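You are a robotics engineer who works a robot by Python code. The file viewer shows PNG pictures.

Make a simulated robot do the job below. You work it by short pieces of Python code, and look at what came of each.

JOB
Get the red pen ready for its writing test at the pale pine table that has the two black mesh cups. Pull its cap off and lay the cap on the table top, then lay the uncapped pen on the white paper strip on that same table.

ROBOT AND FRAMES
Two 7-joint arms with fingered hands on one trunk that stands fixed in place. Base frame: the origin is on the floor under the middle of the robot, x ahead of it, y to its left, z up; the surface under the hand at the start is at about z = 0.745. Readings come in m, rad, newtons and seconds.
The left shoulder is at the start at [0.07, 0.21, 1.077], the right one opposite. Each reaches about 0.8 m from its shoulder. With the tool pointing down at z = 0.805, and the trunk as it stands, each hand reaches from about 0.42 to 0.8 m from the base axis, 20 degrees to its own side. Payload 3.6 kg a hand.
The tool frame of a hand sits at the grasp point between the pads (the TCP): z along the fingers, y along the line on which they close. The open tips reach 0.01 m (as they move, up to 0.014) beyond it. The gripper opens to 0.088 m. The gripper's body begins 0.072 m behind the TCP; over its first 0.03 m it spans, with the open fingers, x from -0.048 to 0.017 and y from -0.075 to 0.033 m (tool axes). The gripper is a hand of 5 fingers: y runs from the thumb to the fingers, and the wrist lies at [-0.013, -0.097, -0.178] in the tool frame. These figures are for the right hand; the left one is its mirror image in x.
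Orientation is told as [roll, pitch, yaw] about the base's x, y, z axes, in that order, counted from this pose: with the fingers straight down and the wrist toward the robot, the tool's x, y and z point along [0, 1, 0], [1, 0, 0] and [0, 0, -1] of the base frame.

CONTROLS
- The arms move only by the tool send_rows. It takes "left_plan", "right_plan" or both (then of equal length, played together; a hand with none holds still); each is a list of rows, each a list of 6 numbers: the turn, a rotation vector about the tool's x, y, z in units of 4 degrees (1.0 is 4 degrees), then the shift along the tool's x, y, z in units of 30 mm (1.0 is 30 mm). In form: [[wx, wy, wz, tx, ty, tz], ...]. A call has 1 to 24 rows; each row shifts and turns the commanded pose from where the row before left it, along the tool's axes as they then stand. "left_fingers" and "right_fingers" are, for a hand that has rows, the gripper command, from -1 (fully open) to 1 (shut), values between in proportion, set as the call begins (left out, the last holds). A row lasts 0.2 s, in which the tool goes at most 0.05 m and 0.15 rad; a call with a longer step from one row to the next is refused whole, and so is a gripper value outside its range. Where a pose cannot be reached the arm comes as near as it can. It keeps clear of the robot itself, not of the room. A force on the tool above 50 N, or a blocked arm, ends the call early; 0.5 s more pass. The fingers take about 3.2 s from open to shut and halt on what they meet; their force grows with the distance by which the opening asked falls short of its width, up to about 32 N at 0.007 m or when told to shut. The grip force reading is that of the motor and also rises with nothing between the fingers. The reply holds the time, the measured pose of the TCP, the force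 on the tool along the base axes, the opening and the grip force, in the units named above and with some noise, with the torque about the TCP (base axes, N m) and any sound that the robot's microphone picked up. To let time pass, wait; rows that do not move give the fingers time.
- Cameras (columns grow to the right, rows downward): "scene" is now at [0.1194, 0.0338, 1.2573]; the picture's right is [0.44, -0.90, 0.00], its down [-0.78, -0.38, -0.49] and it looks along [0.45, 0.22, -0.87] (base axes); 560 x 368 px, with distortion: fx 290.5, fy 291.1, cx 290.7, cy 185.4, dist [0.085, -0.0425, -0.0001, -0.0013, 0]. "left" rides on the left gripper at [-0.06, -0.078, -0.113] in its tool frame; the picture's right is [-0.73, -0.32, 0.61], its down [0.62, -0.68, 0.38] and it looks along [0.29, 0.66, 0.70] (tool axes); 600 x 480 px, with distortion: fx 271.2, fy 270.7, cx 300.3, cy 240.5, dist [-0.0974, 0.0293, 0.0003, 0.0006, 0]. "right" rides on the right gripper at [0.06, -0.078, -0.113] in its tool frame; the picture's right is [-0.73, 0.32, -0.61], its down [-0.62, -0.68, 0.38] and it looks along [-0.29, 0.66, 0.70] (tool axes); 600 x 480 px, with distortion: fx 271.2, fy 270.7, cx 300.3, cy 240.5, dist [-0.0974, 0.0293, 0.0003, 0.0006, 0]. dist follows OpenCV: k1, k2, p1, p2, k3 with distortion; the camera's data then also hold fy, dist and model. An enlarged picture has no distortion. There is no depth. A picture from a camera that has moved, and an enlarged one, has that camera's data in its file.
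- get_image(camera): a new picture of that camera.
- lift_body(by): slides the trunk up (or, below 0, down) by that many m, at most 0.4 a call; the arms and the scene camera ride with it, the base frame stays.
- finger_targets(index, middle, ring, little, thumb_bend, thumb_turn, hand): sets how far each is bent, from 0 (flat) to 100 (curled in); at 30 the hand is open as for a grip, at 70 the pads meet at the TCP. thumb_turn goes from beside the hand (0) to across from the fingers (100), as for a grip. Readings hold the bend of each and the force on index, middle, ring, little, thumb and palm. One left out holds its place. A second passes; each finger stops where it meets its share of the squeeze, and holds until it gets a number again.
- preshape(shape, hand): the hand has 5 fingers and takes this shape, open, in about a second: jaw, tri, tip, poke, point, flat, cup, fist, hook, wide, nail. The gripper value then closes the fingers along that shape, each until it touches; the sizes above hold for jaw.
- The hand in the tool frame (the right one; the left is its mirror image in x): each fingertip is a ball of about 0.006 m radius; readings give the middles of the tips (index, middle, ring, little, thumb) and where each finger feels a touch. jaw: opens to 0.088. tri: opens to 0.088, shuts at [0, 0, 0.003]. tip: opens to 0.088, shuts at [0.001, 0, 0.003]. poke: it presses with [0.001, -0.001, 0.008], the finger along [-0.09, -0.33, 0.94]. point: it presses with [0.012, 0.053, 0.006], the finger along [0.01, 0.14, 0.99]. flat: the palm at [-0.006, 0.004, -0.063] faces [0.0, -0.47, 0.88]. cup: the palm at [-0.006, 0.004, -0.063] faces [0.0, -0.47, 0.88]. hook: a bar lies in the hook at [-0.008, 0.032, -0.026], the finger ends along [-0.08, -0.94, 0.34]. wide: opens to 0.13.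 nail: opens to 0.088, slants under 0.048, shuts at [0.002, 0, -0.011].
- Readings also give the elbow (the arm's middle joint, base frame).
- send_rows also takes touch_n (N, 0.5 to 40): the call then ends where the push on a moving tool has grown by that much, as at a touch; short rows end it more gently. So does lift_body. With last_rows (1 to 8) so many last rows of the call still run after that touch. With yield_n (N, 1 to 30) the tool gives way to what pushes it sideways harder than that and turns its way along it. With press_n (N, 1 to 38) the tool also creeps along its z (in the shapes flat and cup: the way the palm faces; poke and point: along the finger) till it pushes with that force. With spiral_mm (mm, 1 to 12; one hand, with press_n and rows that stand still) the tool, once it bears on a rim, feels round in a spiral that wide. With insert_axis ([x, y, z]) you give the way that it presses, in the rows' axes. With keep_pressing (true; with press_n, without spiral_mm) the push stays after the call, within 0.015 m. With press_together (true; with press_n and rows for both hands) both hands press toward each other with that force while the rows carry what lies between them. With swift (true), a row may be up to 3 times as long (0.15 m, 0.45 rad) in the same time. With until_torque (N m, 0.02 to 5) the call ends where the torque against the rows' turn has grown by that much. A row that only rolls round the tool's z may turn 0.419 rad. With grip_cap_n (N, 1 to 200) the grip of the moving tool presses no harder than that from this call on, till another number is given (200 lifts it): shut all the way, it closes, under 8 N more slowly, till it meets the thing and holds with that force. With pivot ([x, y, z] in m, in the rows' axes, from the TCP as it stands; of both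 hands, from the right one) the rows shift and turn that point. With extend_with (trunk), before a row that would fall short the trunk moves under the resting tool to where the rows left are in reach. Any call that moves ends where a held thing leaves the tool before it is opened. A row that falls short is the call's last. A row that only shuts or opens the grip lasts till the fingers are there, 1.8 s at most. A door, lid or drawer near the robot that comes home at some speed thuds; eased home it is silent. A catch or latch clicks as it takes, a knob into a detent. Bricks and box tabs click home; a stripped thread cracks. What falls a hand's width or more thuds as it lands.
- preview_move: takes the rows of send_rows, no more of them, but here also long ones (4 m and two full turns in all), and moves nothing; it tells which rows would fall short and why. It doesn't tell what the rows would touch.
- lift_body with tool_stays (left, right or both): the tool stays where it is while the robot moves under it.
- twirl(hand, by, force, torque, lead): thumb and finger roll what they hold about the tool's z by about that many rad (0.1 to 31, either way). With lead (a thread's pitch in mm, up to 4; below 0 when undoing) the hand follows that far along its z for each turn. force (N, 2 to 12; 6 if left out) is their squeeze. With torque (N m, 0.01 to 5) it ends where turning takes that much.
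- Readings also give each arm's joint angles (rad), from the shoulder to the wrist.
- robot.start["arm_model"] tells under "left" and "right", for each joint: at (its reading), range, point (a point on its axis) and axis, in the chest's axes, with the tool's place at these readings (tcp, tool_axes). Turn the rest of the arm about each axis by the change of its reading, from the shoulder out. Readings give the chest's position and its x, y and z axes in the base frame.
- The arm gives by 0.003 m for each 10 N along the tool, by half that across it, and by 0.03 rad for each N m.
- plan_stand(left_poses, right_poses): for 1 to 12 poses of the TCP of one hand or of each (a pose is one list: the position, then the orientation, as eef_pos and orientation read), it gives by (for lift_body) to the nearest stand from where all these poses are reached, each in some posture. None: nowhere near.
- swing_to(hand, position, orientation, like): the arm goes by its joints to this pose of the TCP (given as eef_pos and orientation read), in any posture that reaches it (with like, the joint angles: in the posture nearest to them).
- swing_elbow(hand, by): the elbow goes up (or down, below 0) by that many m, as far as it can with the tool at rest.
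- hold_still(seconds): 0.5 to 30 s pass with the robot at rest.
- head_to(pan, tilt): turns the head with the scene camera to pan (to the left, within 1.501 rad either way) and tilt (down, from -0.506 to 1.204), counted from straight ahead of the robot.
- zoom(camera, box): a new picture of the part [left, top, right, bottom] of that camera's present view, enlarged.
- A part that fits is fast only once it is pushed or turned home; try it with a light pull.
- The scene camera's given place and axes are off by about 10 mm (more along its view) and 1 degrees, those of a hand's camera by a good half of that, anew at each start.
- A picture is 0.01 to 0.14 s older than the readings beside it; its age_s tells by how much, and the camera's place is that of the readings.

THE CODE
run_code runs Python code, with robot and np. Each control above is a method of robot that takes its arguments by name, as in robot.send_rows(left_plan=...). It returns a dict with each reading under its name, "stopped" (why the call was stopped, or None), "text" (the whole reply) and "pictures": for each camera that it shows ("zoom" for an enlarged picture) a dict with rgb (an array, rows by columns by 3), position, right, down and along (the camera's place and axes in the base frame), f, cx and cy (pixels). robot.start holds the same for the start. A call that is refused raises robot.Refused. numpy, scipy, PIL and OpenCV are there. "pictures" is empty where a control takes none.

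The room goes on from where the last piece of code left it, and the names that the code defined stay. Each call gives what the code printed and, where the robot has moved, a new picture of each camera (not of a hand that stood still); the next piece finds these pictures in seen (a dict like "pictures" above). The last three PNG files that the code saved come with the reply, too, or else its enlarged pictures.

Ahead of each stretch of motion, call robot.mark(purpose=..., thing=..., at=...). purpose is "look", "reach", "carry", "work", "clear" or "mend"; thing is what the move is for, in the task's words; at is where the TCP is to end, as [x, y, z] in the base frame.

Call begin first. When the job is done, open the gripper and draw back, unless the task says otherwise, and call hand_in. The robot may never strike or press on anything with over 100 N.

Request:
begin()

```text
The code runs in /workdir/runs/start0.
t: 0.0
left_eef_pos: [0.3969, 0.4086, 0.9575]
left_orientation: [0.001, 0.001, 0.001]
left_force: [-0.4, -0.6, 0.4]
left_ft_torque: [-0.03, 0.03, -0.01]
left_grip_width: 0.0877
left_grasp_force: 0.0
left_shape: jaw
left_bend: [30.0, 30.0, 30.0, 30.0, 30.0, 97.0]
left_finger forces: [0.1, 0.0, 0.1, 0.0, 0.0, 0.1]
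left_fingertips: [[-0.0054, 0.0485, 0.002], [0.0094, 0.05, 0.0034], [0.023, 0.0497, 0.0004], [0.036, 0.0482, -0.0155], [0.0002, -0.05, 0.0008]]
left_joint angles: [-0.59, 1.281, 0.972, 2.236, 1.323, -1.414, 0.422]
left_elbow: [0.05, 0.5089, 1.0153]
right_eef_pos: [0.5589, -0.0357, 0.9701]
right_orientation: [0.0, 0.001, 0.0]
right_force: [-1.1, -0.1, 0.2]
right_ft_torque: [-0.02, -0.01, -0.02]
right_grip_width: 0.0879
right_grasp_force: 0.1
right_shape: jaw
right_bend: [30.0, 30.0, 30.0, 30.0, 30.0, 97.0]
right_finger forces: [0.1, 0.1, 0.0, 0.1, 0.1, 0.0]
right_fingertips: [[0.0052, 0.0494, 0.0023], [-0.0092, 0.05, 0.0024], [-0.0228, 0.0505, -0.0006], [-0.0358, 0.0481, -0.016], [-0.0002, -0.0501, 0.0008]]
right_joint angles: [1.792, 0.463, -1.62, 1.751, -1.993, 1.412, -1.81]
right_elbow: [0.3514, -0.32, 1.1388]
trunk travel left (down, up): [-0.612, 0.328]
chest position: [0.0021, 0.0021, 1.077]
chest axes: [[1.0, -0.0002, -0.0023], [0.0002, 1.0, -0.0013], [0.0023, 0.0013, 1.0]]
head pan, tilt: [0.45, 1.051]
at 0 s; pictures: scene, right, left
```

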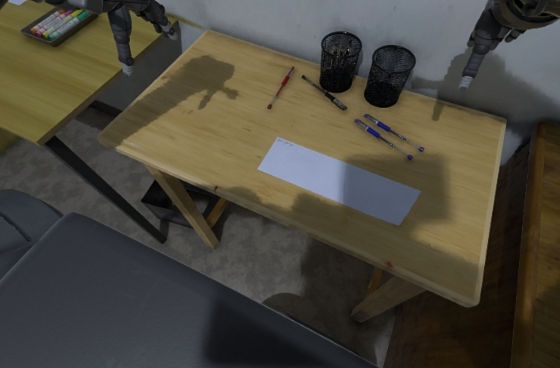

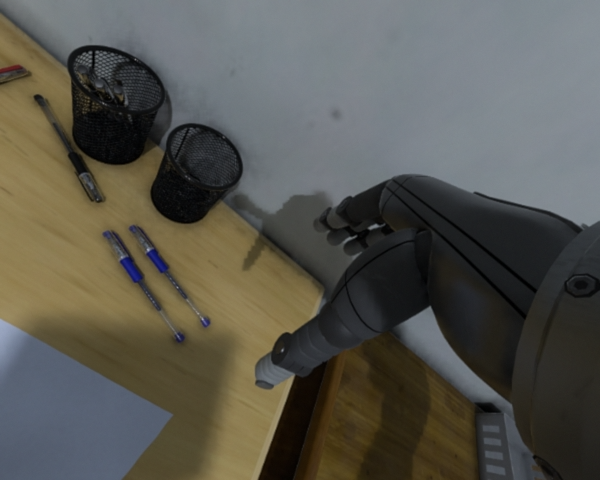

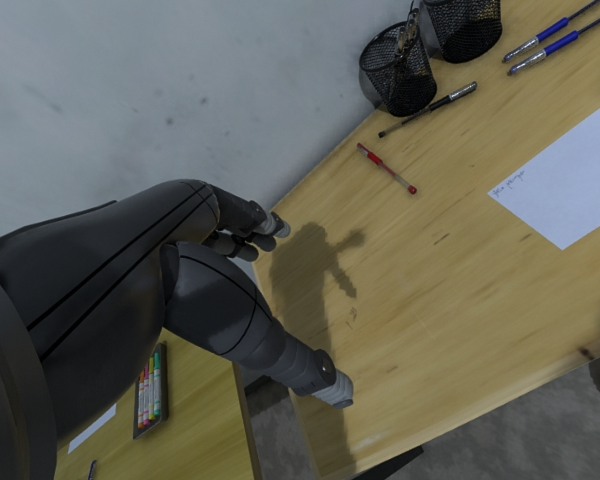

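```python
import numpy as np, cv2
from PIL import Image
print(robot.start.keys())
for k,v in robot.start['pictures'].items():
    print(k,{a:(b if a!='rgb' else b.shape) for a,b in v.items()})
print(robot.start['arm_model'])
z1=robot.zoom(camera='scene',box=[240,50,340,120])
z2=robot.zoom(camera='left',box=[335,125,435,205])
for z in (z1,z2):
    print(z['text']); print({a:(b if a!='rgb' else b.shape) for a,b in z['pictures']['zoom'].items()})
```

```text
dict_keys(['stopped', 'text', 't', 'left_eef_pos', 'left_orientation', 'left_force', 'left_ft_torque', 'left_grip_width', 'left_grasp_force', 'left_shape', 'left_bend', 'left_finger forces', 'left_fingertips', 'left_joint angles', 'left_elbow', 'right_eef_pos', 'right_orientation', 'right_force', 'right_ft_torque', 'right_grip_width', 'right_grasp_force', 'right_shape', 'right_bend', 'right_finger forces', 'right_fingertips', 'right_joint angles', 'right_elbow', 'trunk travel left (down, up)', 'chest position', 'chest axes', 'head pan, tilt', 'pictures', 'arm_model'])
scene {'position': array([0.1194, 0.0338, 1.2573]), 'right': array([ 4.356e-01, -9.001e-01,  1.000e-04]), 'down': array([-0.7822, -0.3786, -0.4948]), 'along': array([ 0.4455,  0.2155, -0.869 ]), 'f': 290.5, 'cx': 290.7, 'cy': 185.4, 'fy': 291.1, 'dist': array([ 0.085 , -0.0425, -0.0001, -0.0013,  0.    ]), 'model': 'radial', 'age_s': 0.038, 'rgb': (368, 560, 3)}
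right {'position': array([0.4837, 0.024 , 1.0823]), 'right': array([ 0.324 , -0.7255,  0.6072]), 'down': array([-0.6817, -0.624 , -0.3819]), 'along': array([ 0.656 , -0.2902, -0.6968]), 'f': 271.2, 'cx': 300.3, 'cy': 240.5, 'fy': 270.7, 'dist': array([-0.0974,  0.0293,  0.0003,  0.0006,  0.    ]), 'model': 'radial', 'age_s': 0.037, 'rgb': (480, 600, 3)}
left {'position': array([0.3171, 0.3494, 1.0719]), 'right': array([-0.3233, -0.7265, -0.6062]), 'down': array([-0.6806,  0.6237, -0.3843]), 'along': array([ 0.6574,  0.2883, -0.6962]), 'f': 271.2, 'cx': 300.3, 'cy': 240.5, 'fy': 270.7, 'dist': array([-0.0974,  0.0293,  0.0003,  0.0006,  0.    ]), 'model': 'radial', 'age_s': 0.016, 'rgb': (480, 600, 3)}
{'left': {'at': [-0.5894, 1.28125, 0.97285, 2.23559, 1.32348, -1.41407, 0.42254], 'range': [[-1.15192, 2.96706], [-0.40143, 2.56563], [-2.56563, 2.56563], [0.03491, 2.51327], [-2.86234, 2.86234], [-1.41372, 1.41372], [-3.00197, 3.00197]], 'point': [[0.0676, 0.141, 0.0005], [0.0676, 0.2089, 0.0006], [0.053, 0.2972, -0.0212], [0.0455, 0.5099, -0.0618], [0.1338, 0.4982, -0.0219], [0.2946, 0.4178, 0.0612], [0.3278, 0.4179, 0.0174]], 'axis': [[0.0, -1.0, -0.0013], [0.8326, 0.0007, -0.5539], [0.1581, -0.9587, 0.2365], [0.3892, -0.1596, -0.9072], [-0.8118, 0.4061, -0.4197], [-0.3269, -0.9115, -0.2497], [-0.6047, -0.0013, 0.7965]], 'slides': [False, False, False, False, False, False, False], 'tcp': [0.3921, 0.4055, -0.1163], 'tool_axes': [[0.0002, 1.0, 0.0018], [1.0, -0.0002, 0.0036], [0.0036, 0.0018, -1.0]]}, 'right': {'at': [1.79193, 0.46234, -1.61879, 1.75091, -1.99282, 1.41197, -1.80938], 'range': [[-1.15192, 2.96706], [-0.40143, 2.56563], [-2.56563, 2.56563], [0.03491, 2.51327], [-2.86234, 2.86234], [-1.41372, 1.41372], [-3.00197, 3.00197]], 'point': [[0.0676, -0.1437, 0.0001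], [0.0676, -0.2116, 0.0], [0.1479, -0.2527, 0.0182], [0.3483, -0.3225, 0.0622], [0.4018, -0.2412, 0.0697], [0.4576, -0.0513, 0.073], [0.4908, -0.0512, 0.0292]], 'axis': [[0.0, -1.0, -0.0013], [0.2215, 0.0012, -0.9752], [0.8728, -0.4463, 0.1977], [-0.2004, 0.0418, 0.9788], [0.2816, 0.9594, 0.0167], [-0.774, 0.2374, -0.587], [0.6045, 0.0013, -0.7966]], 'slides': [False, False, False, False, False, False, False], 'tcp': [0.5551, -0.0384, -0.1045], 'tool_axes': [[0.0001, 1.0, 0.0017], [1.0, -0.0001, 0.0034], [0.0034, 0.0017, -1.0]]}}
5.42 times; it has an f, cx and cy of its own
{'position': array([0.1194, 0.0338, 1.2573]), 'right': array([ 4.356e-01, -9.001e-01,  1.000e-04]), 'down': array([-0.7822, -0.3786, -0.4948]), 'along': array([ 0.4455,  0.2155, -0.869 ]), 'f': 1574.4, 'cx': 283.3, 'cy': 720.3, 'age_s': 0.038, 'rgb': (369, 560, 3)}
5.65 times; it has an f, cx and cy of its own
{'position': array([0.3171, 0.3494, 1.0719]), 'right': array([-0.3233, -0.7265, -0.6062]), 'down': array([-0.6806,  0.6237, -0.3843]), 'along': array([ 0.6574,  0.2883, -0.6962]), 'f': 1531.9, 'cx': -193.7, 'cy': 680.1, 'age_s': 0.016, 'rgb': (479, 600, 3)}
at 0 s; pictures: 002_zoom.png, 003_zoom.png
```

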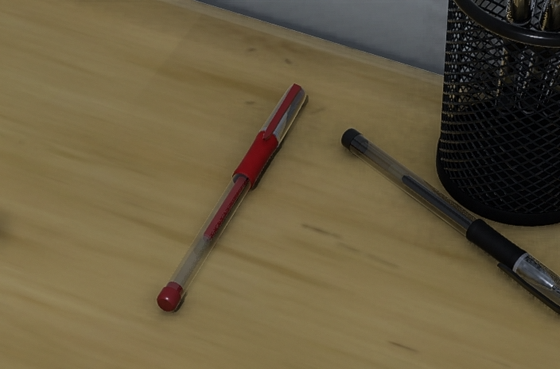

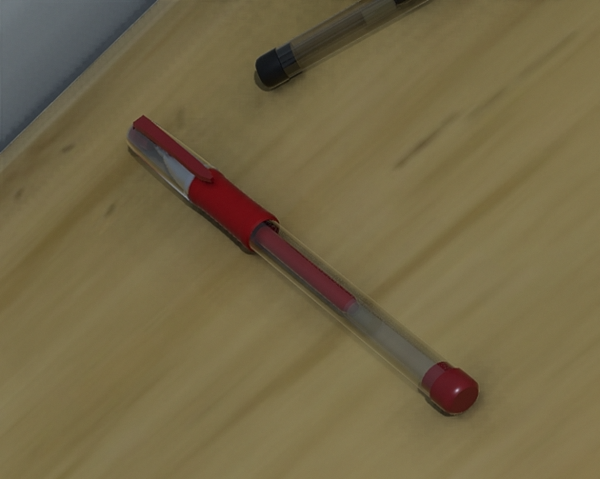

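```python
def ray(p,u,v):
    if 'dist' in p:
        K=np.array([[p['f'],0,p['cx']],[0,p['fy'],p['cy']],[0,0,1]])
        x,y=cv2.undistortPoints(np.array([[[u,v]]],float),K,np.array(p['dist'])).ravel()
    else:
        x=(u-p['cx'])/p['f']; y=(v-p['cy'])/p['f']
    d=x*np.array(p['right'])+y*np.array(p['down'])+np.array(p['along'])
    return np.array(p['position']),d/np.linalg.norm(d)
def onz(p,u,v,z):
    o,d=ray(p,u,v); return o+d*(z-o[2])/d[2]
def tri(*obs):
    A=np.zeros((3,3));b=np.zeros(3);R=[]
    for p,u,v in obs:
        o,d=ray(p,u,v);M=np.eye(3)-np.outer(d,d);A+=M;b+=M@o;R.append((M,o))
    x=np.linalg.solve(A,b)
    return x,[round(np.linalg.norm(M@(x-o)),4) for M,o in R]
def proj(p,X):
    d=np.array(X)-p['position'];c=np.array([d@p['right'],d@p['down'],d@p['along']])
    if 'dist' in p:
        K=np.array([[p['f'],0,p['cx']],[0,p['fy'],p['cy']],[0,0,1]])
        return cv2.projectPoints(c[None],np.zeros(3),np.zeros(3),K,np.array(p['dist']))[0].ravel()
    return np.array([p['cx']+p['f']*c[0]/c[2],p['cy']+p['f']*c[1]/c[2]])
np.set_printoptions(precision=4,suppress=True)
S0=robot.start['pictures']
zs=z1['pictures']['zoom'];zl=z2['pictures']['zoom']
print('capend',tri((zs,298,88),(zl,135,127)))
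print('cliptop',tri((zs,297,85),(zl,139,119)))
print('cliptip',tri((zs,265,138),(zl,212,181)))
print('grip end',tri((zs,243,180),(zl,262,234)))
print('tail',tri((zs,167,300),(zl,460,396)))
for n,a,b in [('capend',(298,88),(135,127)),('capmouth',(268,138),(203,184)),('gripend',(243,180),(262,234)),('tail',(167,300),(460,396))]:
    print(n,onz(zs,*a,0.751),onz(zl,*b,0.751))
for n,a in [('p1',(277,138)),('p2',(420,190)),('p3',(400,225)),('p4',(258,169)),('t1',(207,30)),('t2',(506,118)),('t3',(478,305)),('t4',(97,140)),('cup1',(336,82)),('cup2',(381,97)),('blk',(303,77)),('blk2',(346,110))]:
    print(n,onz(S0['scene'],*a,0.745))
print(tri((S0['scene'],277,138),(S0['left'],488,193)))
print(tri((S0['scene'],258,169),(S0['left'],563,250)))
print(tri((S0['scene'],420,190),(S0['right'],173,414)))
z3=robot.zoom(camera='scene',box=[200,20,460,240])
z4=robot.zoom(camera='left',box=[345,135,395,175])
z5=robot.zoom(camera='right',box=[0,40,100,120])
```

```text
capend (array([0.7004, 0.3063, 0.7516]), [np.float64(0.0032), np.float64(0.0032)])
cliptop (array([0.6957, 0.3046, 0.757 ]), [np.float64(0.003), np.float64(0.003)])
cliptip (array([0.6578, 0.3031, 0.7545]), [np.float64(0.0024), np.float64(0.0024)])
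grip end (array([0.6354, 0.3033, 0.7477]), [np.float64(0.0026), np.float64(0.0026)])
tail (array([0.5523, 0.2993, 0.7471]), [np.float64(0.0017), np.float64(0.0017)])
capend [0.6963 0.3051 0.751 ] [0.7063 0.3061 0.751 ]
capmouth [0.6586 0.3027 0.751 ] [0.6668 0.3046 0.751 ]
gripend [0.6283 0.3006 0.751 ] [0.6358 0.3035 0.751 ]
tail [0.5468 0.297  0.751 ] [0.5516 0.2995 0.751 ]
p1 [0.478  0.2412 0.745 ]
p2 [ 0.4844 -0.0748  0.745 ]
p3 [ 0.3945 -0.0596  0.745 ]
p4 [0.3877 0.2396 0.745 ]
t1 [0.7315 0.5911 0.745 ]
t2 [ 0.7505 -0.2002  0.745 ]
t3 [ 0.3148 -0.2056  0.745 ]
t4 [0.3015 0.5849 0.745 ]
cup1 [0.6997 0.1882 0.745 ]
cup2 [0.6977 0.0712 0.745 ]
blk [0.6804 0.2704 0.745 ]
blk2 [0.6228 0.1323 0.745 ]
(array([0.4829, 0.2419, 0.7434]), [np.float64(0.0032), np.float64(0.0032)])
(array([0.3893, 0.2405, 0.7427]), [np.float64(0.0003), np.float64(0.0003)])
(array([ 0.4931, -0.0759,  0.7322]), [np.float64(0.0016), np.float64(0.0016)])
at 0 s; pictures: 004_zoom.png, 005_zoom.png, 006_zoom.png
```

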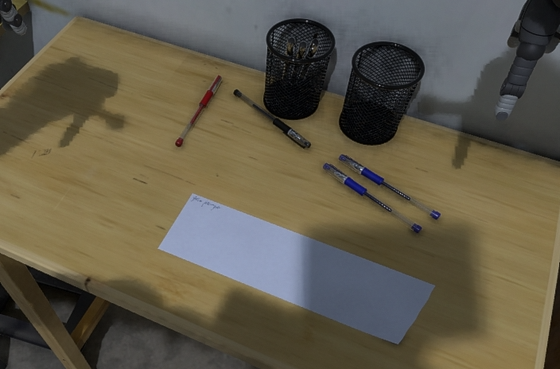

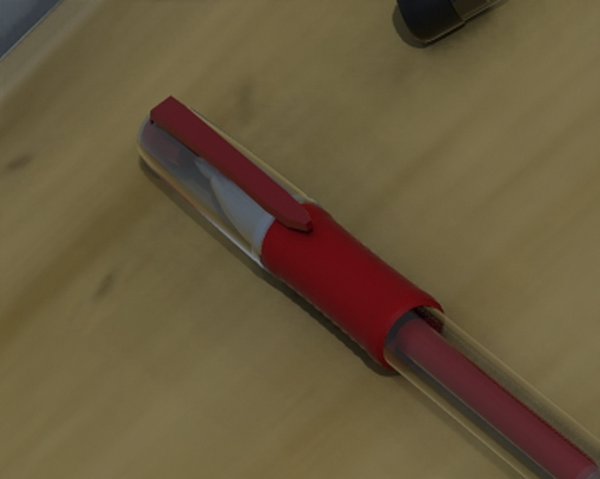

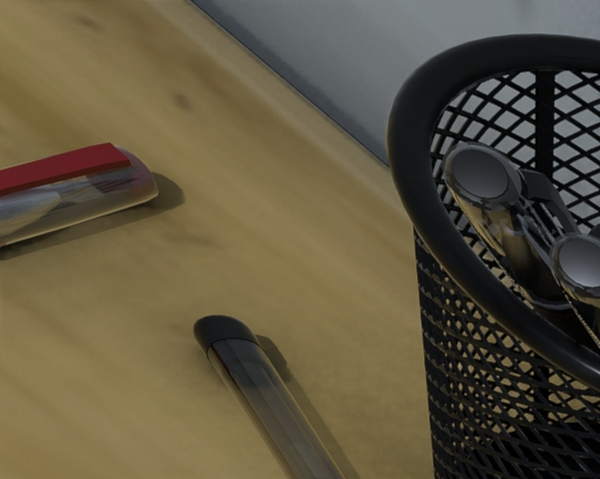

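```python
from scipy.spatial.transform import Rotation as Rot, Slerp
R0=np.array([[0,1,0],[1,0,0],[0,0,-1.]]).T
def RM(o): return Rot.from_euler('xyz',o).as_matrix()@R0
def ORI(R): return Rot.from_matrix(R@R0.T).as_euler('xyz')
def pose(r,h): return np.array(r[h+'_eef_pos']),RM(r[h+'_orientation'])
def rows_from(poses):
    out=[]
    for (p,R),(q,Q) in zip(poses[:-1],poses[1:]):
        w=Rot.from_matrix(R.T@Q).as_rotvec();t=R.T@(q-p)
        out.append([float(a) for a in np.r_[np.degrees(w)/4,t/0.03]])
    return out
def interp(a,b,n,ease=False):
    sl=Slerp([0,1],Rot.from_matrix([a[1],b[1]]))
    s=np.linspace(0,1,n+1)
    if ease: s=0.5*s+0.5*(0.5-0.5*np.cos(np.pi*s))
    return [(a[0]+(b[0]-a[0])*k,sl(min(max(k,0),1)).as_matrix()) for k in s]
def P(x,y,z,r=0,p=0,yaw=0): return (np.array([x,y,z],float),RM(np.radians([r,p,yaw])))
last=robot.start
L0=pose(last,'left');Rr0=pose(last,'right')
Lp=[L0,P(.5,.36,.88,0,0,-45),P(.60,.301,.80,0,0,-87.5),P(.60,.301,.742,0,0,-87.5),P(.60,.301,.80,0,0,-87.5),P(.45,.10,.84,0,0,-90),P(.45,.10,.84,0,0,-90),P(.42,.10,.84,0,0,-90),P(.44,.10,.80,0,0,0),P(.44,.10,.742,0,0,0)]
Rp=[Rr0,Rr0,Rr0,Rr0,Rr0,P(.56,.08,.90,0,0,90),P(.533,.10,.84,0,0,90),P(.56,.10,.84,0,0,90),P(.50,-.13,.80,0,0,45),P(.50,-.13,.742,0,0,45)]
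r=robot.preview_move(left_plan=rows_from(Lp),right_plan=rows_from(Rp))
print(r)
```

```text
{'stopped': None, 'text': 'left hand would fall short: row 2, 3, 4, 5, 8, 9 (row 2: joint 1, 5 at its end (1 is at the shoulder); short by 0.054 m and 0.279 rad; another posture of the arm reaches the last pose; with extend_with the robot looks for a place from which the rows are in reach)\nright hand would fall short: row 5, 6, 7, 8 (row 5: joint 7 at its end (1 is at the shoulder); short by 0.047 m and 0.576 rad; another posture of the arm reaches the last pose; with extend_with the robot looks for a place from which the rows are in reach)\nleft fingertips at the last pose, as now bent (base frame): [[0.487, 0.093, 0.741], [0.488, 0.107, 0.74], [0.488, 0.121, 0.743], [0.486, 0.134, 0.759], [0.388, 0.098, 0.742]]\nright fingertips at the last pose, as now bent (base frame): [[0.531, -0.093, 0.74], [0.541, -0.102, 0.739], [0.551, -0.112, 0.742], [0.559, -0.123, 0.758], [0.464, -0.167, 0.741]]', 'left hand would fall short': 'row 2, 3, 4, 5, 8, 9 (row 2: joint 1, 5 at its end (1 is at the shoulder); short by 0.054 m and 0.279 rad; another posture of the arm reaches the last pose; with extend_with the robot looks for a place from which the rows are in reach)', 'right hand would fall short': 'row 5, 6, 7, 8 (row 5: joint 7 at its end (1 is at the shoulder); short by 0.047 m and 0.576 rad; another posture of the arm reaches the last pose; with extend_with the robot looks for a place from which the rows are in reach)', 'left fingertips at the last pose, as now bent (base frame)': [[0.487, 0.093, 0.741], [0.488, 0.107, 0.74], [0.488, 0.121, 0.743], [0.486, 0.134, 0.759], [0.388, 0.098, 0.742]], 'right fingertips at the last pose, as now bent (base frame)': [[0.531, -0.093, 0.74], [0.541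, -0.102, 0.739], [0.551, -0.112, 0.742], [0.559, -0.123, 0.758], [0.464, -0.167, 0.741]], 'pictures': {}}
at 0 s; pictures: scene
```

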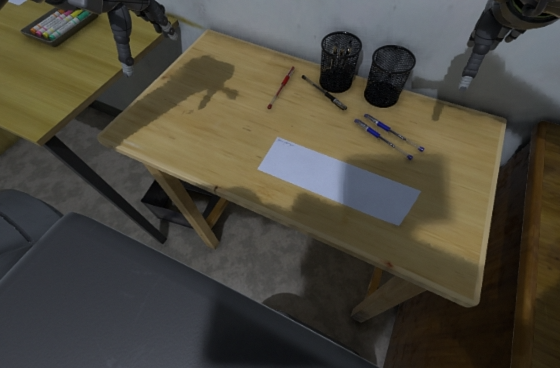

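```python
from scipy.optimize import least_squares
AM=robot.start['arm_model']
CH=np.array(robot.start['chest position']);CA=np.array(robot.start['chest axes']).T
def rotm(a,t):
    K=np.array([[0,-a[2],a[1]],[a[2],0,-a[0]],[-a[1],a[0],0]]);return np.eye(3)+np.sin(t)*K+(1-np.cos(t))*K@K
MM={h:{k:np.array(v,float) for k,v in AM[h].items()} for h in AM}
def fk(h,q,dz=0,pts=False):
    m=MM[h];R=np.eye(3);t=np.zeros(3);PT=[];AX=[]
    for i in range(7):
        a=m['axis'][i]/np.linalg.norm(m['axis'][i]);c=m['point'][i]
        PT.append(CA@(R@c+t)+CH+[0,0,dz]);AX.append(CA@R@a)
        Ri=rotm(a,q[i]-m['at'][i]);t=R@(c-Ri@c)+t;R=R@Ri
    p=CA@(R@m['tcp']+t)+CH+[0,0,dz];Q=CA@R@m['tool_axes'].T
    return (p,Q,np.array(PT),np.array(AX)) if pts else (p,Q)
def ik(h,T,q0,dz=0,wq=0.003,it=60):
    m=MM[h];lo,hi=m['range'].T;q=np.clip(np.array(q0,float),lo,hi)
    for k in range(it):
        p,Q,PT,AX=fk(h,q,dz,True)
        e=np.r_[T[0]-p,0.3*Rot.from_matrix(T[1]@Q.T).as_rotvec()]
        if np.linalg.norm(e)<2e-4: break
        J=np.r_[np.cross(AX,p-PT).T,0.3*AX.T]
        free=np.ones(7,bool)
        for _ in range(3):
            Jf=J*free;dq=Jf.T@np.linalg.solve(Jf@Jf.T+1e-4*np.eye(6),e)
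            bad=((q<=lo+1e-6)&(dq<0))|((q>=hi-1e-6)&(dq>0))
            if not bad.any(): break
            free&=~bad
        dq*=min(1,0.4/(np.abs(dq).max()+1e-9));q=np.clip(q+dq,lo,hi)
    return q,np.linalg.norm(e)
def marg(h,q):
    lo,hi=MM[h]['range'].T;return np.minimum(q-lo,hi-q).min()
for h in MM:
    o=fk(h,MM[h]['at'],0,True);print(h,o[0],ORI(o[1]));print(o[2])
rng=np.random.default_rng(0)
def sols(h,T,dz=0,n=25):
    lo,hi=MM[h]['range'].T;out=[]
    for i in range(n):
        q,e=ik(h,T,rng.uniform(lo,hi),dz)
        if e<1e-3: out.append(q)
    out.sort(key=lambda q:-marg(h,q));return out
for h,T,n in [('left',P(.6,.301,.742,0,0,-87.5),'Lpick'),('left',P(.6,.301,.742,0,0,92.5),'Lpick+90'),('right',P(.6,.301,.742,0,0,92.5),'Rpick'),('left',P(.45,.1,.84,0,0,-90),'Lhold'),('right',P(.533,.1,.84,0,0,90),'Rcap'),('left',P(.44,.1,.742,0,0,0),'Lplace'),('right',P(.44,.05,.742,0,0,0),'Rplace')]:
    s=sols(h,T);print(n,len(s))
    for q in s[:6]: print('  ',q.round(2),round(marg(h,q),2),fk(h,q,0,True)[2][3].round(2))
```

```text
left [0.394  0.4074 0.9593] [ 0.0005 -0.0013 -0.0004]
[[0.0697 0.1431 1.0772]
 [0.0697 0.211  1.0772]
 [0.0551 0.2993 1.0553]
 [0.0476 0.5119 1.0144]
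 [0.1359 0.5002 1.0541]
 [0.2969 0.4199 1.137 ]
 [0.33   0.42   1.0931]]
right [ 0.557  -0.0365  0.9713] [ 0.0004 -0.0011 -0.0003]
[[ 0.0697 -0.1416  1.0771]
 [ 0.0697 -0.2095  1.0771]
 [ 0.15   -0.2506  1.0952]
 [ 0.3505 -0.3204  1.1388]
 [ 0.404  -0.2391  1.1461]
 [ 0.4599 -0.0492  1.149 ]
 [ 0.493  -0.0492  1.1051]]
Lpick 6
   [ 1.51  0.5  -2.47  0.55 -0.05  1.24  1.19] 0.09 [0.35 0.34 1.04]
   [ 1.52  0.48 -2.56  0.55  0.04  1.24  1.17] 0.0 [0.35 0.34 1.04]
   [ 1.2   0.58 -1.24  0.55  1.96 -1.41 -1.7 ] 0.0 [0.33 0.36 0.99]
   [ 1.2   0.58 -1.24  0.55 -1.18  1.41  1.44] 0.0 [0.33 0.36 0.99]
   [ 1.2   0.58 -1.24  0.55  1.96 -1.41 -1.7 ] 0.0 [0.33 0.36 0.99]
   [ 1.2   0.58 -1.24  0.55  1.96 -1.41 -1.7 ] 0.0 [0.33 0.36 0.99]
Lpick+90 12
   [ 1.69  0.3  -2.52  1.06 -1.48  1.28 -0.79] 0.04 [0.37 0.29 1.09]
   [ 1.63  0.38 -2.33  1.06  1.5  -1.38  2.35] 0.03 [0.36 0.3  1.07]
   [ 1.62  0.38 -2.33  1.06 -1.65  1.39 -0.79] 0.03 [0.36 0.3  1.07]
   [ 1.61  0.39 -2.28  1.06  1.45 -1.41  2.35] 0.0 [0.36 0.31 1.07]
   [ 1.6   0.4  -2.27  1.06  1.45 -1.41  2.35] 0.0 [0.36 0.31 1.07]
   [ 1.63 -0.4   2.34  1.06 -2.86 -0.84  1.65] 0.0 [0.36 0.11 1.07]
Rpick 0
Lhold 12
   [ 1.57  0.87 -1.76  1.89 -1.21  0.86  2.41] 0.55 [0.29 0.43 1.07]
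   [ 1.51  0.88 -1.69  1.89 -1.25  0.9   2.42] 0.51 [0.29 0.43 1.06]
   [ 1.42  0.88 -1.57  1.89 -1.3   0.96  2.45] 0.45 [0.29 0.43 1.04]
   [ 1.12  0.84 -1.19  1.89  1.68 -1.16 -0.65] 0.25 [0.28 0.42 0.99]
   [ 1.11  0.84 -1.17  1.89  1.67 -1.18 -0.65] 0.24 [0.28 0.42 0.99]
   [-1.13  2.44  0.79  1.89  2.44 -0.56 -1.06] 0.03 [0.3  0.39 1.17]
Rcap 7
   [ 1.46  0.17 -1.6   1.21  1.87 -0.95 -0.66] 0.46 [ 0.38 -0.23  1.04]
   [ 1.22  0.13 -1.19  1.21  1.49 -1.21 -0.63] 0.21 [ 0.36 -0.22  0.98]
   [ 1.19  0.11 -1.13  1.21 -1.7   1.24  2.51] 0.17 [ 0.36 -0.22  0.97]
   [ 1.18  0.11 -1.12  1.21  1.42 -1.25 -0.64] 0.16 [ 0.36 -0.22  0.97]
   [ 1.08  0.05 -0.95  1.21  1.27 -1.36 -0.66] 0.05 [ 0.35 -0.2   0.95]
   [ 1.05  0.03 -0.88  1.21  1.22 -1.4  -0.68] 0.01 [ 0.35 -0.2   0.94]
Lplace 9
   [ 1.73  0.51 -2.34  2.17  0.55 -1.15  2.08] 0.23 [0.35 0.34 1.1 ]
   [ 1.65  0.57 -2.25  2.17 -2.6   1.2  -1.14] 0.22 [0.34 0.36 1.08]
   [ 1.75  0.49 -2.36  2.17 -2.59  1.14 -1.03] 0.21 [0.35 0.34 1.11]
   [ 1.27  0.72 -1.82  2.17  0.46 -1.37  1.68] 0.05 [0.31 0.39 1.  ]
   [ 1.25  0.73 -1.79  2.17 -2.68  1.38 -1.48] 0.04 [0.3  0.39 0.99]
   [ 1.22  0.73 -1.76  2.17 -2.69  1.39 -1.5 ] 0.03 [0.3  0.39 0.99]
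Rplace 11
   [ 1.76 -0.03 -2.28  1.88  0.86 -1.14  2.24] 0.27 [ 0.37 -0.18  1.12]
   [ 1.66  0.05 -2.18  1.88 -2.34  1.24 -1.  ] 0.17 [ 0.38 -0.2   1.09]
   [ 1.89 -0.16 -2.41  1.88  0.93 -0.99  2.38] 0.15 [ 0.36 -0.14  1.15]
   [ 1.62  0.07 -2.14  1.88  0.78 -1.28  2.11] 0.14 [ 0.38 -0.21  1.08]
   [ 1.91 -0.19 -2.43  1.88 -2.21  0.96 -0.74] 0.13 [ 0.36 -0.13  1.16]
   [ 1.92 -0.2  -2.44  1.88  0.94 -0.95  2.41] 0.12 [ 0.36 -0.13  1.16]
at 0 s; pictures: none, as the robot has not moved
```

```python
def ikbest(h,T,q0,dz=0,n=40):
    # solve, then climb in null space for joint margin
    lo,hi=MM[h]['range'].T
    q,e=ik(h,T,q0,dz)
    if e>1e-3: return q,-e
    for k in range(n):
        p,Q,PT,AX=fk(h,q,dz,True);J=np.r_[np.cross(AX,p-PT).T,0.3*AX.T];N=np.linalg.svd(J)[2][-1]
        g=np.exp(-6*(q-lo))-np.exp(-6*(hi-q));s=np.sign(N@g)*0.08*(0.93**k)
        q2,e2=ik(h,T,q+s*N,dz,it=5)
        if e2<1e-3:q=q2
    return q,marg(h,q)
qL0=MM['left']['at'];qR0=MM['right']['at']
for dz in (0,-0.04,0.04):
    q,m=ikbest('left',P(.6,.301,.742,0,0,-87.5),[1.3,.58,-1.6,.55,2.3,-1.3,-1.8],dz);print('pick',dz,q.round(2),round(m,2))
    q,m=ikbest('left',P(.6,.301,.80,0,0,-87.5),[1.3,.58,-1.6,.55,2.3,-1.3,-1.8],dz);print('above',dz,q.round(2),round(m,2))
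for (x,y,z) in [(.45,.2,.83),(.45,.12,.83),(.40,.12,.83),(.5,.2,.83),(.5,.12,.83),(.42,.05,.83),(.42,.25,.83)]:
    for a in (-20,-35,-50):
        d=np.array([np.cos(np.radians(a)),np.sin(np.radians(a)),0])*0.083
        ql,ml=ikbest('left',P(x,y,z,0,0,-90+a),[1.5,.8,-1.7,1.5,2.0,-1.0,-1.2],n=20)
        qr,mr=ikbest('right',P(x+d[0],y+d[1],z,0,0,90+a),[1.7,.2,-1.8,1.4,-1.7,1.1,-2.6],n=20)
        print(x,y,z,a,ql.round(2),round(ml,2),qr.round(2),round(mr,2))
```

```text
pick 0 [ 1.35  0.58 -1.79  0.54  2.44 -1.31 -1.78] 0.11
above 0 [ 1.5   0.67 -1.88  0.74  2.48 -1.3  -1.68] 0.11
pick -0.04 [ 1.45  0.65 -1.85  0.69  2.46 -1.3  -1.7 ] 0.12
above -0.04 [ 1.61  0.7  -1.94  0.8   2.5  -1.33 -1.62] 0.09
pick 0.04 [ 1.22  0.41 -1.6   0.19  2.32 -1.4  -1.93] -0.0
above 0.04 [ 1.4   0.62 -1.82  0.62  2.45 -1.3  -1.74] 0.11
0.45 0.2 0.83 -20 [ 1.74  0.96 -2.02  1.71  2.31 -1.1  -1.48] 0.32 [ 1.74  0.02 -2.06  1.26 -1.38  0.53 -3.  ] -0.07
0.45 0.2 0.83 -35 [ 1.81  0.85 -2.13  1.61  2.41 -1.21 -1.75] 0.2 [ 1.64  0.05 -1.89  1.41 -1.79  0.69 -2.57] 0.43
0.45 0.2 0.83 -50 [ 1.85  0.73 -2.22  1.54  2.47 -1.33 -1.99] 0.09 [ 1.65  0.09 -1.89  1.57 -2.07  0.85 -2.08] 0.49
0.45 0.12 0.83 -20 [ 1.68  0.8  -1.93  1.74  2.25 -1.   -1.28] 0.42 [ 1.85  0.24 -2.17  1.5  -1.4   0.44 -3.  ] -0.08
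0.45 0.12 0.83 -35 [ 1.73  0.7  -2.01  1.63  2.37 -1.13 -1.57] 0.29 [ 1.71  0.28 -1.97  1.63 -1.8   0.62 -2.58] 0.42
0.45 0.12 0.83 -50 [ 1.79  0.58 -2.12  1.54  2.47 -1.25 -1.84] 0.17 [ 1.68  0.33 -1.92  1.78 -2.11  0.82 -2.11] 0.59
0.4 0.12 0.83 -20 [ 1.67  0.91 -1.91  1.96  2.13 -0.94 -1.14] 0.47 [ 1.74  0.26 -1.99  1.67 -1.6   0.54 -2.9 ] 0.1
0.4 0.12 0.83 -35 [ 1.72  0.81 -1.99  1.87  2.26 -1.06 -1.43] 0.35 [ 1.69  0.34 -1.93  1.84 -2.01  0.71 -2.35] 0.64
0.4 0.12 0.83 -50 [ 1.81  0.69 -2.11  1.79  2.38 -1.15 -1.71] 0.26 [ 1.74  0.34 -1.98  1.97 -2.22  0.87 -1.89] 0.54
0.5 0.2 0.83 -20 [ 1.71  0.82 -2.01  1.45  2.4  -1.17 -1.58] 0.24 [ 1.65  0.05 -1.91  1.12 -1.53  0.6  -3.  ] -0.09
0.5 0.2 0.83 -35 [ 1.77  0.7  -2.14  1.34  2.51 -1.3  -1.86] 0.11 [ 1.58 -0.01 -1.83  1.14 -1.61  0.7  -2.88] 0.12
0.5 0.2 0.83 -50 [ 1.82  0.57 -2.28  1.25  2.59 -1.41 -2.13] 0.0 [ 1.6   0.05 -1.84  1.34 -1.95  0.81 -2.32] 0.45
0.5 0.12 0.83 -20 [ 1.66  0.68 -1.92  1.48  2.33 -1.08 -1.41] 0.33 [ 1.86  0.29 -2.19  1.36 -1.41  0.46 -3.  ] -0.16
0.5 0.12 0.83 -35 [ 1.71  0.57 -2.04  1.36  2.47 -1.22 -1.7 ] 0.19 [ 1.65  0.23 -1.91  1.38 -1.59  0.63 -2.89] 0.12
0.5 0.12 0.83 -50 [ 1.76  0.45 -2.16  1.25  2.56 -1.35 -1.97] 0.06 [ 1.67  0.28 -1.92  1.56 -1.96  0.74 -2.32] 0.65
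0.42 0.05 0.83 -20 [ 1.63  0.68 -1.86  1.84  2.1  -0.9  -1.02] 0.52 [ 1.64  0.56 -1.85  1.76 -1.71  0.68 -3.  ] -0.05
0.42 0.05 0.83 -35 [ 1.68  0.59 -1.93  1.74  2.28 -1.02 -1.35] 0.4 [ 1.74  0.52 -2.    1.88 -1.9   0.62 -2.54] 0.46
0.42 0.05 0.83 -50 [ 1.73  0.49 -2.01  1.64  2.39 -1.15 -1.63] 0.27 [ 1.7   0.58 -1.95  2.03 -2.19  0.83 -2.1 ] 0.49
0.42 0.25 0.83 -20 [ 1.78  1.13 -2.06  1.79  2.28 -1.16 -1.54] 0.26 [ 1.57 -0.13 -1.81  1.18 -1.57  0.7  -3.  ] -0.0
0.42 0.25 0.83 -35 [ 1.86  1.01 -2.18  1.71  2.36 -1.26 -1.79] 0.15 [ 1.58 -0.07 -1.81  1.37 -1.91  0.78 -2.47] 0.33
0.42 0.25 0.83 -50 [ 1.92  0.89 -2.3   1.66  2.41 -1.34 -2.03] 0.07 [ 1.64 -0.06 -1.87  1.52 -2.09  0.91 -1.99] 0.34
at 0 s; pictures: none, as the robot has not moved
```

```python
qa,m=ikbest('left',P(.6,.301,.81,0,0,-87.5),[1.3,.58,-1.6,.55,2.3,-1.3,-1.8])
for s in np.linspace(0,1,9):
    p,Q,PT,_=fk('left',qL0+(qa-qL0)*s,0,True);print(round(s,2),p.round(3),np.degrees(ORI(Q)).round(0),PT[3].round(2))
def bez(ctrl,Ra,Rb,n,rf=lambda s:s,ease=True):
    from math import comb
    ctrl=np.array(ctrl,float);k=len(ctrl)-1;sl=Slerp([0,1],Rot.from_matrix([Ra,Rb]));out=[]
    for s in np.linspace(0,1,n+1):
        if ease: s=0.4*s+0.6*(0.5-0.5*np.cos(np.pi*s))
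        s=min(max(s,0),1)
        p=sum(comb(k,i)*s**i*(1-s)**(k-i)*ctrl[i] for i in range(k+1))
        out.append((p,sl(min(max(rf(s),0),1)).as_matrix()))
    return out
def pv(**kw):
    r=robot.preview_move(**kw);return '\n'.join(l for l in r['text'].split('\n') if 'fingertips' not in l)
T=P(.6,.301,.81,0,0,-87.5)
for nm,c,rf in [('straight',[L0[0],T[0]],lambda s:s),('downfirst',[L0[0],[.42,.36,.82],T[0]],lambda s:s),('downfirst,late',[L0[0],[.45,.33,.82],T[0]],lambda s:s*s),('late',[L0[0],T[0]],lambda s:s*s),('in',[L0[0],[.45,.28,.84],T[0]],lambda s:s**1.5)]:
    print(nm,pv(left_plan=rows_from(bez(c,L0[1],T[1],22,rf))))
```

```text
0.0 [0.394 0.407 0.959] [ 0. -0. -0.] [0.05 0.51 1.01]
0.12 [0.401 0.4   0.903] [-10.   6. -11.] [0.06 0.5  0.98]
0.25 [0.415 0.371 0.853] [-21.   6. -25.] [0.09 0.49 0.95]
0.38 [0.434 0.327 0.814] [-28.   1. -38.] [0.13 0.48 0.93]
0.5 [0.455 0.281 0.786] [-31.  -5. -51.] [0.18 0.46 0.93]
0.62 [0.478 0.246 0.767] [-29.  -9. -63.] [0.22 0.44 0.94]
0.75 [0.507 0.233 0.759] [-23. -11. -73.] [0.27 0.42 0.96]
0.88 [0.547 0.251 0.768] [-13.  -8. -82.] [0.3 0.4 1. ]
1.0 [0.6   0.301 0.81 ] [  0.   0. -87.] [0.32 0.38 1.06]
straight left hand would fall short: row 17, 18, 19, 20, 21, 22 (row 17: joint 1, 5 at its end (1 is at the shoulder); short by 0.004 m and 0.017 rad; another posture of the arm reaches the last pose; with extend_with the robot looks for a place from which the rows are in reach)
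downfirst left hand would fall short: row 18, 19, 20, 21, 22 (row 18: joint 1, 5 at its end (1 is at the shoulder); short by 0.013 m and 0.052 rad; another posture of the arm reaches the last pose; with extend_with the robot looks for a place from which the rows are in reach)
downfirst,late left hand would fall short: row 18, 19, 20, 21, 22 (row 18: joint 1, 5 at its end (1 is at the shoulder); short by 0.004 m and 0.035 rad; another posture of the arm reaches the last pose; with extend_with the robot looks for a place from which the rows are in reach)
late left hand would fall short: row 18, 19, 20, 21, 22 (row 18: joint 1, 5 at its end (1 is at the shoulder); short by 0.004 m and 0.035 rad; another posture of the arm reaches the last pose; with extend_with the robot looks for a place from which the rows are in reach)
in left hand would fall short: row 18, 19, 20, 21, 22 (row 18: joint 1, 5 at its end (1 is at the shoulder); short by 0.006 m and 0.035 rad; another posture of the arm reaches the last pose; with extend_with the robot looks for a place from which the rows are in reach)
at 0 s; pictures: scene
```

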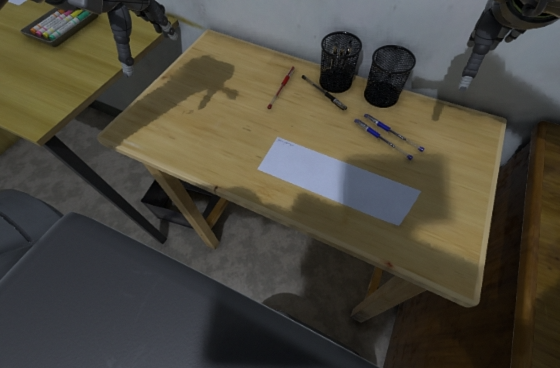

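```python
def appr(T,c,roll,pitch,n=20,yp=1.0):
    ps=bez([L0[0]]+c+[T[0]],L0[1],T[1],n);out=[]
    yT=ORI(T[1])[2]
    for i,(p,_) in enumerate(ps):
        s=i/n;s=0.4*s+0.6*(0.5-0.5*np.cos(np.pi*s));b=np.sin(np.pi*s)
        R=Rot.from_euler('z',yT*s**yp).as_matrix()@Rot.from_euler('xy',np.radians([roll*b,pitch*b])).as_matrix()@R0
        out.append((p,R))
    out[0]=L0
    return out
Tg=P(.6,.301,.738,0,0,-87.5)
for c in ([],[[.45,.33,.83]]):
  for roll,pitch in [(-10,0),(-20,0),(-30,-5),(0,-15),(0,-25),(-15,-15),(-20,-20)]:
    ps=appr(T,c,roll,pitch)
    print(c,roll,pitch,pv(left_plan=rows_from(ps+[Tg]))[:170])
```

```text
[] -10 0 left hand would fall short: row 15, 16, 17, 18, 19, 20, 21 (row 15: joint 1, 5 at its end (1 is at the shoulder); short by 0.01 m and 0.052 rad; another posture of the ar
[] -20 0 left hand would fall short: row 13, 14, 15, 16, 17, 18, 19, 20, 21 (row 13: joint 1, 5 at its end (1 is at the shoulder); short by 0.005 m and 0.017 rad; another posture 
[] -30 -5 left hand would fall short: row 11, 12, 13, 14, 15, 16, 17, 18, 19, 20, 21 (row 11: joint 1, 5 at its end (1 is at the shoulder); short by 0.012 m and 0.07 rad; another p
[] 0 -15 left hand would fall short: row 15, 16, 17, 18, 19, 20, 21 (row 15: joint 1, 5 at its end (1 is at the shoulder); short by 0.018 m and 0.087 rad; another posture of the a
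[] 0 -25 every row is in reach
[] -15 -15 left hand would fall short: row 12, 13, 14, 15, 16, 17, 18, 19, 20, 21 (row 12: joint 1, 5 at its end (1 is at the shoulder); short by 0.007 m and 0.035 rad; another post
[] -20 -20 left hand would fall short: row 11, 12, 13, 14, 15, 16, 17, 18, 19, 20, 21 (row 11: joint 1, 5 at its end (1 is at the shoulder); short by 0.018 m and 0.087 rad; another 
[[0.45, 0.33, 0.83]] -10 0 left hand would fall short: row 15, 16, 17, 18, 19, 20, 21 (row 15: joint 1, 5 at its end (1 is at the shoulder); short by 0.007 m and 0.035 rad; another posture of the a
[[0.45, 0.33, 0.83]] -20 0 left hand would fall short: row 14, 15, 16, 17, 18, 19, 20, 21 (row 14: joint 1, 5 at its end (1 is at the shoulder); short by 0.015 m and 0.087 rad; another posture of t
[[0.45, 0.33, 0.83]] -30 -5 left hand would fall short: row 11, 12, 13, 14, 15, 16, 17, 18, 19, 20, 21 (row 11: joint 1, 5 at its end (1 is at the shoulder); short by 0.008 m and 0.035 rad; another 
[[0.45, 0.33, 0.83]] 0 -15 left hand would fall short: row 15, 16, 17, 18, 19, 20, 21 (row 15: joint 1, 5 at its end (1 is at the shoulder); short by 0.018 m and 0.087 rad; another posture of the a
[[0.45, 0.33, 0.83]] 0 -25 every row is in reach
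[[0.45, 0.33, 0.83]] -15 -15 left hand would fall short: row 12, 13, 14, 15, 16, 17, 18, 19, 20, 21 (row 12: joint 1, 5 at its end (1 is at the shoulder); short by 0.005 m and 0.017 rad; another post
[[0.45, 0.33, 0.83]] -20 -20 every row is in reach
at 0 s; pictures: scene
```

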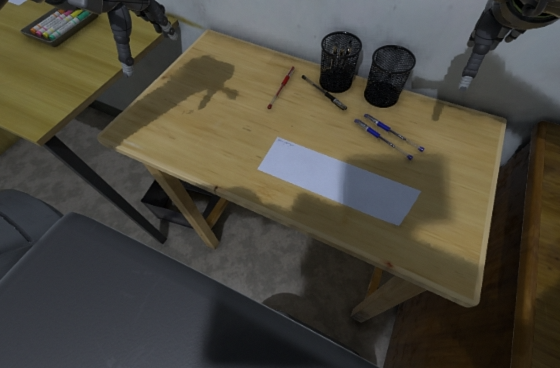

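```python
rest=[Tg,P(.6,.301,.80,0,0,-87.5),P(.44,.18,.83,0,0,-128),P(.44,.13,.79,0,0,-5),P(.44,.13,.738,0,0,-5)]
for c in ([],[[.45,.33,.83]],[[.47,.35,.85]]):
  for roll,pitch in [(0,-20),(0,-25),(0,-30),(10,-20),(10,-25),(-8,-25)]:
    ps=appr(T,c,roll,pitch,n=19)
    rw=np.array(rows_from(ps))
    print(c,roll,pitch,np.radians(np.linalg.norm(rw[:,:3],axis=1).max()*4).round(3),pv(left_plan=rows_from(ps+rest))[:170])
```

```text
[] 0 -20 0.108 left hand would fall short: row 13, 14, 15, 16, 17, 18, 19, 20, 21, 22, 23, 24 (row 13: joint 1, 5 at its end (1 is at the shoulder); short by 0.013 m and 0.07 rad; anoth
[] 0 -25 0.112 every row is in reach
[] 0 -30 0.118 every row is in reach
[] 10 -20 0.115 left hand would fall short: row 14, 15, 16, 17, 18, 19, 20, 21, 22, 23, 24 (row 14: joint 1, 5 at its end (1 is at the shoulder); short by 0.01 m and 0.052 rad; another p
[] 10 -25 0.12 left hand would fall short: row 13, 14, 15, 16, 17, 18, 19, 20, 21, 22, 23, 24 (row 13: joint 1, 5 at its end (1 is at the shoulder); short by 0.013 m and 0.087 rad; anot
[] -8 -25 0.118 every row is in reach
[[0.45, 0.33, 0.83]] 0 -20 0.108 every row is in reach
[[0.45, 0.33, 0.83]] 0 -25 0.112 every row is in reach
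[[0.45, 0.33, 0.83]] 0 -30 0.118 every row is in reach
[[0.45, 0.33, 0.83]] 10 -20 0.115 left hand would fall short: row 14, 15, 16, 17, 18, 19, 20, 21, 22, 23, 24 (row 14: joint 1, 5 at its end (1 is at the shoulder); short by 0.01 m and 0.052 rad; another p
[[0.45, 0.33, 0.83]] 10 -25 0.12 every row is in reach
[[0.45, 0.33, 0.83]] -8 -25 0.118 every row is in reach
[[0.47, 0.35, 0.85]] 0 -20 0.108 left hand would fall short: row 13, 14, 15, 16, 17, 18, 19, 20, 21, 22, 23, 24 (row 13: joint 1, 5 at its end (1 is at the shoulder); short by 0.014 m and 0.087 rad; anot
[[0.47, 0.35, 0.85]] 0 -25 0.112 every row is in reach
[[0.47, 0.35, 0.85]] 0 -30 0.118 every row is in reach
[[0.47, 0.35, 0.85]] 10 -20 0.115 left hand would fall short: row 14, 15, 16, 17, 18, 19, 20, 21, 22, 23, 24 (row 14: joint 1, 5 at its end (1 is at the shoulder); short by 0.012 m and 0.07 rad; another p
[[0.47, 0.35, 0.85]] 10 -25 0.12 every row is in reach
[[0.47, 0.35, 0.85]] -8 -25 0.118 every row is in reach
at 0 s; pictures: scene
```

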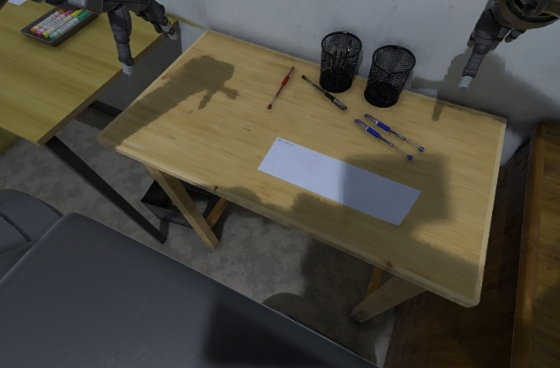

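```python
def show(r,hs=('left','right')):
    print('t',r['t'],'stopped',r['stopped'])
    for h in hs:
        for k in ('eef_pos','orientation','force','ft_torque','grip_width','grasp_force','bend','finger forces','fingertips','joint angles'):
            if h+'_'+k in r: print(' ',h,k,r[h+'_'+k])
        for k in r:
            if k.startswith(h) and 'touch' in k: print(' ',k,r[k])
T=P(.602,.301,.79,0,0,-87.5)
robot.mark(purpose='reach',thing='red pen',at=[.602,.301,.745])
r=robot.preshape(shape='nail',hand='left');show(r,['left'])
L0=pose(r,'left')
ps=appr(T,[[.45,.33,.84]],-3,-28,n=18)
msg=pv(left_plan=rows_from(ps+rest));print(msg)
if 'every row' in msg:
    last=robot.send_rows(left_plan=rows_from(ps),left_fingers=0.45);print(last['text'])
```

```text
t 0.9 stopped None
  left eef_pos [0.3966, 0.4085, 0.9577]
  left orientation [-0.001, 0.001, 0.001]
  left force [0.1, 0.5, -0.5]
  left ft_torque [-0.02, 0.0, -0.01]
  left grip_width 0.0868
  left grasp_force 0.1
  left bend [30.0, 90.0, 92.0, 92.0, 33.0, 97.0]
  left finger forces [0.1, 0.0, 0.0, 0.0, 0.0, 0.0]
  left fingertips [[-0.0006, 0.0487, 0.0017], [0.0066, -0.0026, -0.0345], [0.0208, -0.0067, -0.0424], [0.0309, -0.0071, -0.0471], [0.0002, -0.05, 0.0008]]
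  left joint angles [-0.588, 1.281, 0.972, 2.236, 1.325, -1.415, 0.422]
every row is in reach
t: 5.9
left_eef_pos: [0.6008, 0.2996, 0.7918]
left_orientation: [-0.003, 0.003, -1.524]
left_force: [1.0, -0.4, 0.0]
left_ft_torque: [-0.01, 0.01, -0.01]
left_grip_width: 0.0231
left_grasp_force: 0.0
left_shape: nail
left_bend: [70.0, 93.0, 95.0, 96.0, 50.0, 100.0]
left_finger forces: [0.0, 0.0, 0.0, 0.0, 0.0, 0.0]
left_fingertips: [[-0.0016, 0.0185, -0.0099], [0.0059, -0.0031, -0.0393], [0.0207, -0.0055, -0.0463], [0.0312, -0.007, -0.0519], [-0.0017, -0.0174, -0.0111]]
left_joint angles: [1.297, 0.693, -1.363, 0.763, 2.054, -1.403, -1.566]
left_elbow: [0.3169, 0.3847, 1.0124]
right_eef_pos: [0.5588, -0.0358, 0.9699]
right_orientation: [-0.002, 0.001, 0.0]
right_force: [-0.3, 0.4, 0.0]
right_ft_torque: [0.02, -0.01, 0.02]
right_grip_width: 0.0879
right_grasp_force: 0.1
right_shape: jaw
right_bend: [30.0, 30.0, 30.0, 30.0, 30.0, 97.0]
right_finger forces: [0.1, 0.1, 0.0, 0.0, 0.1, 0.0]
right_fingertips: [[0.0052, 0.0494, 0.0023], [-0.0092, 0.05, 0.0024], [-0.0228, 0.0505, -0.0006], [-0.0358, 0.0481, -0.016], [-0.0002, -0.0501, 0.0008]]
right_joint angles: [1.792, 0.463, -1.62, 1.756, -1.993, 1.414, -1.805]
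right_elbow: [0.3501, -0.3225, 1.1364]
left joints allow a turn about the tool's z of: [0.0, -3.316]
trunk travel left (down, up): [-0.612, 0.328]
chest position: [0.0037, 0.0021, 1.0764]
chest axes: [[1.0, 0.0, -0.0034], [0.0, 1.0, -0.0009], [0.0034, 0.0009, 1.0]]
head pan, tilt: [0.45, 1.051]
at 6 s; pictures: scene, left
```

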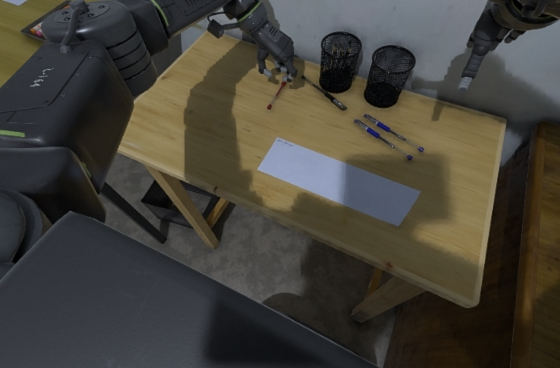

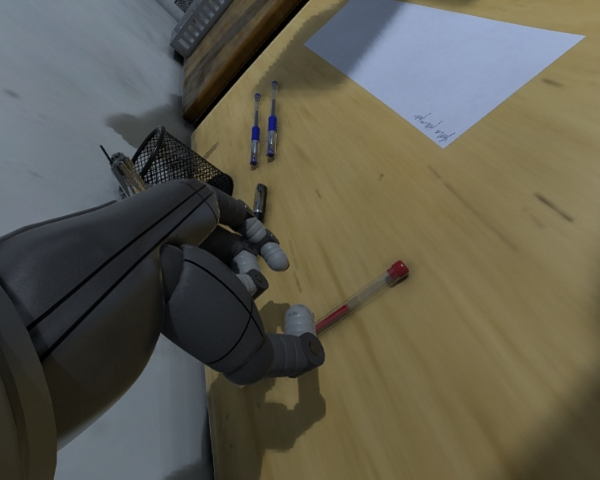

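```python
S1=dict(seen);st1=last
za=robot.zoom(camera='left',box=[245,220,420,360])['pictures']['zoom']
zb=robot.zoom(camera='scene',box=[240,50,340,120])['pictures']['zoom']
def tips(r,h):
    p,R=pose(r,h);return [p+R@np.array(t) for t in r[h+'_fingertips']]
def ov(z,pts,fn,rad=None):
    im=z['rgb'].copy()
    for i,X in enumerate(pts):
        u=proj(z,X);c=(int(round(u[0])),int(round(u[1])))
        cv2.drawMarker(im,c,(0,255,0),cv2.MARKER_CROSS,7,1)
        if rad and rad[i]: cv2.circle(im,c,int(rad[i]*z['f']/((np.array(X)-z['position'])@z['along'])),(0,255,255),1)
    Image.fromarray(im).resize((im.shape[1]*2,im.shape[0]*2),Image.LANCZOS).save(fn)
tp=tips(last,'left')
pts=[tp[0],tp[4],[.552,.2993,.75],[.602,.301,.75],[.635,.303,.75]]
ov(za,pts,'a.png',[.006,.006,0,0,0]);ov(zb,pts,'b.png',[.006,.006,0,0,0])
print(za['position'],za['f'])
print(tri((S1['left'],443,149),(S0['left'],488,193)),tri((S1['left'],585,36),(S0['left'],563,250)))
```

```text
[0.5362 0.3754 0.9061] 895.7
(array([0.4841, 0.2427, 0.7461]), [np.float64(0.0012), np.float64(0.0012)]) (array([0.388 , 0.2429, 0.7487]), [np.float64(0.0007), np.float64(0.0007)])
at 6 s; pictures: a.png, b.png
```

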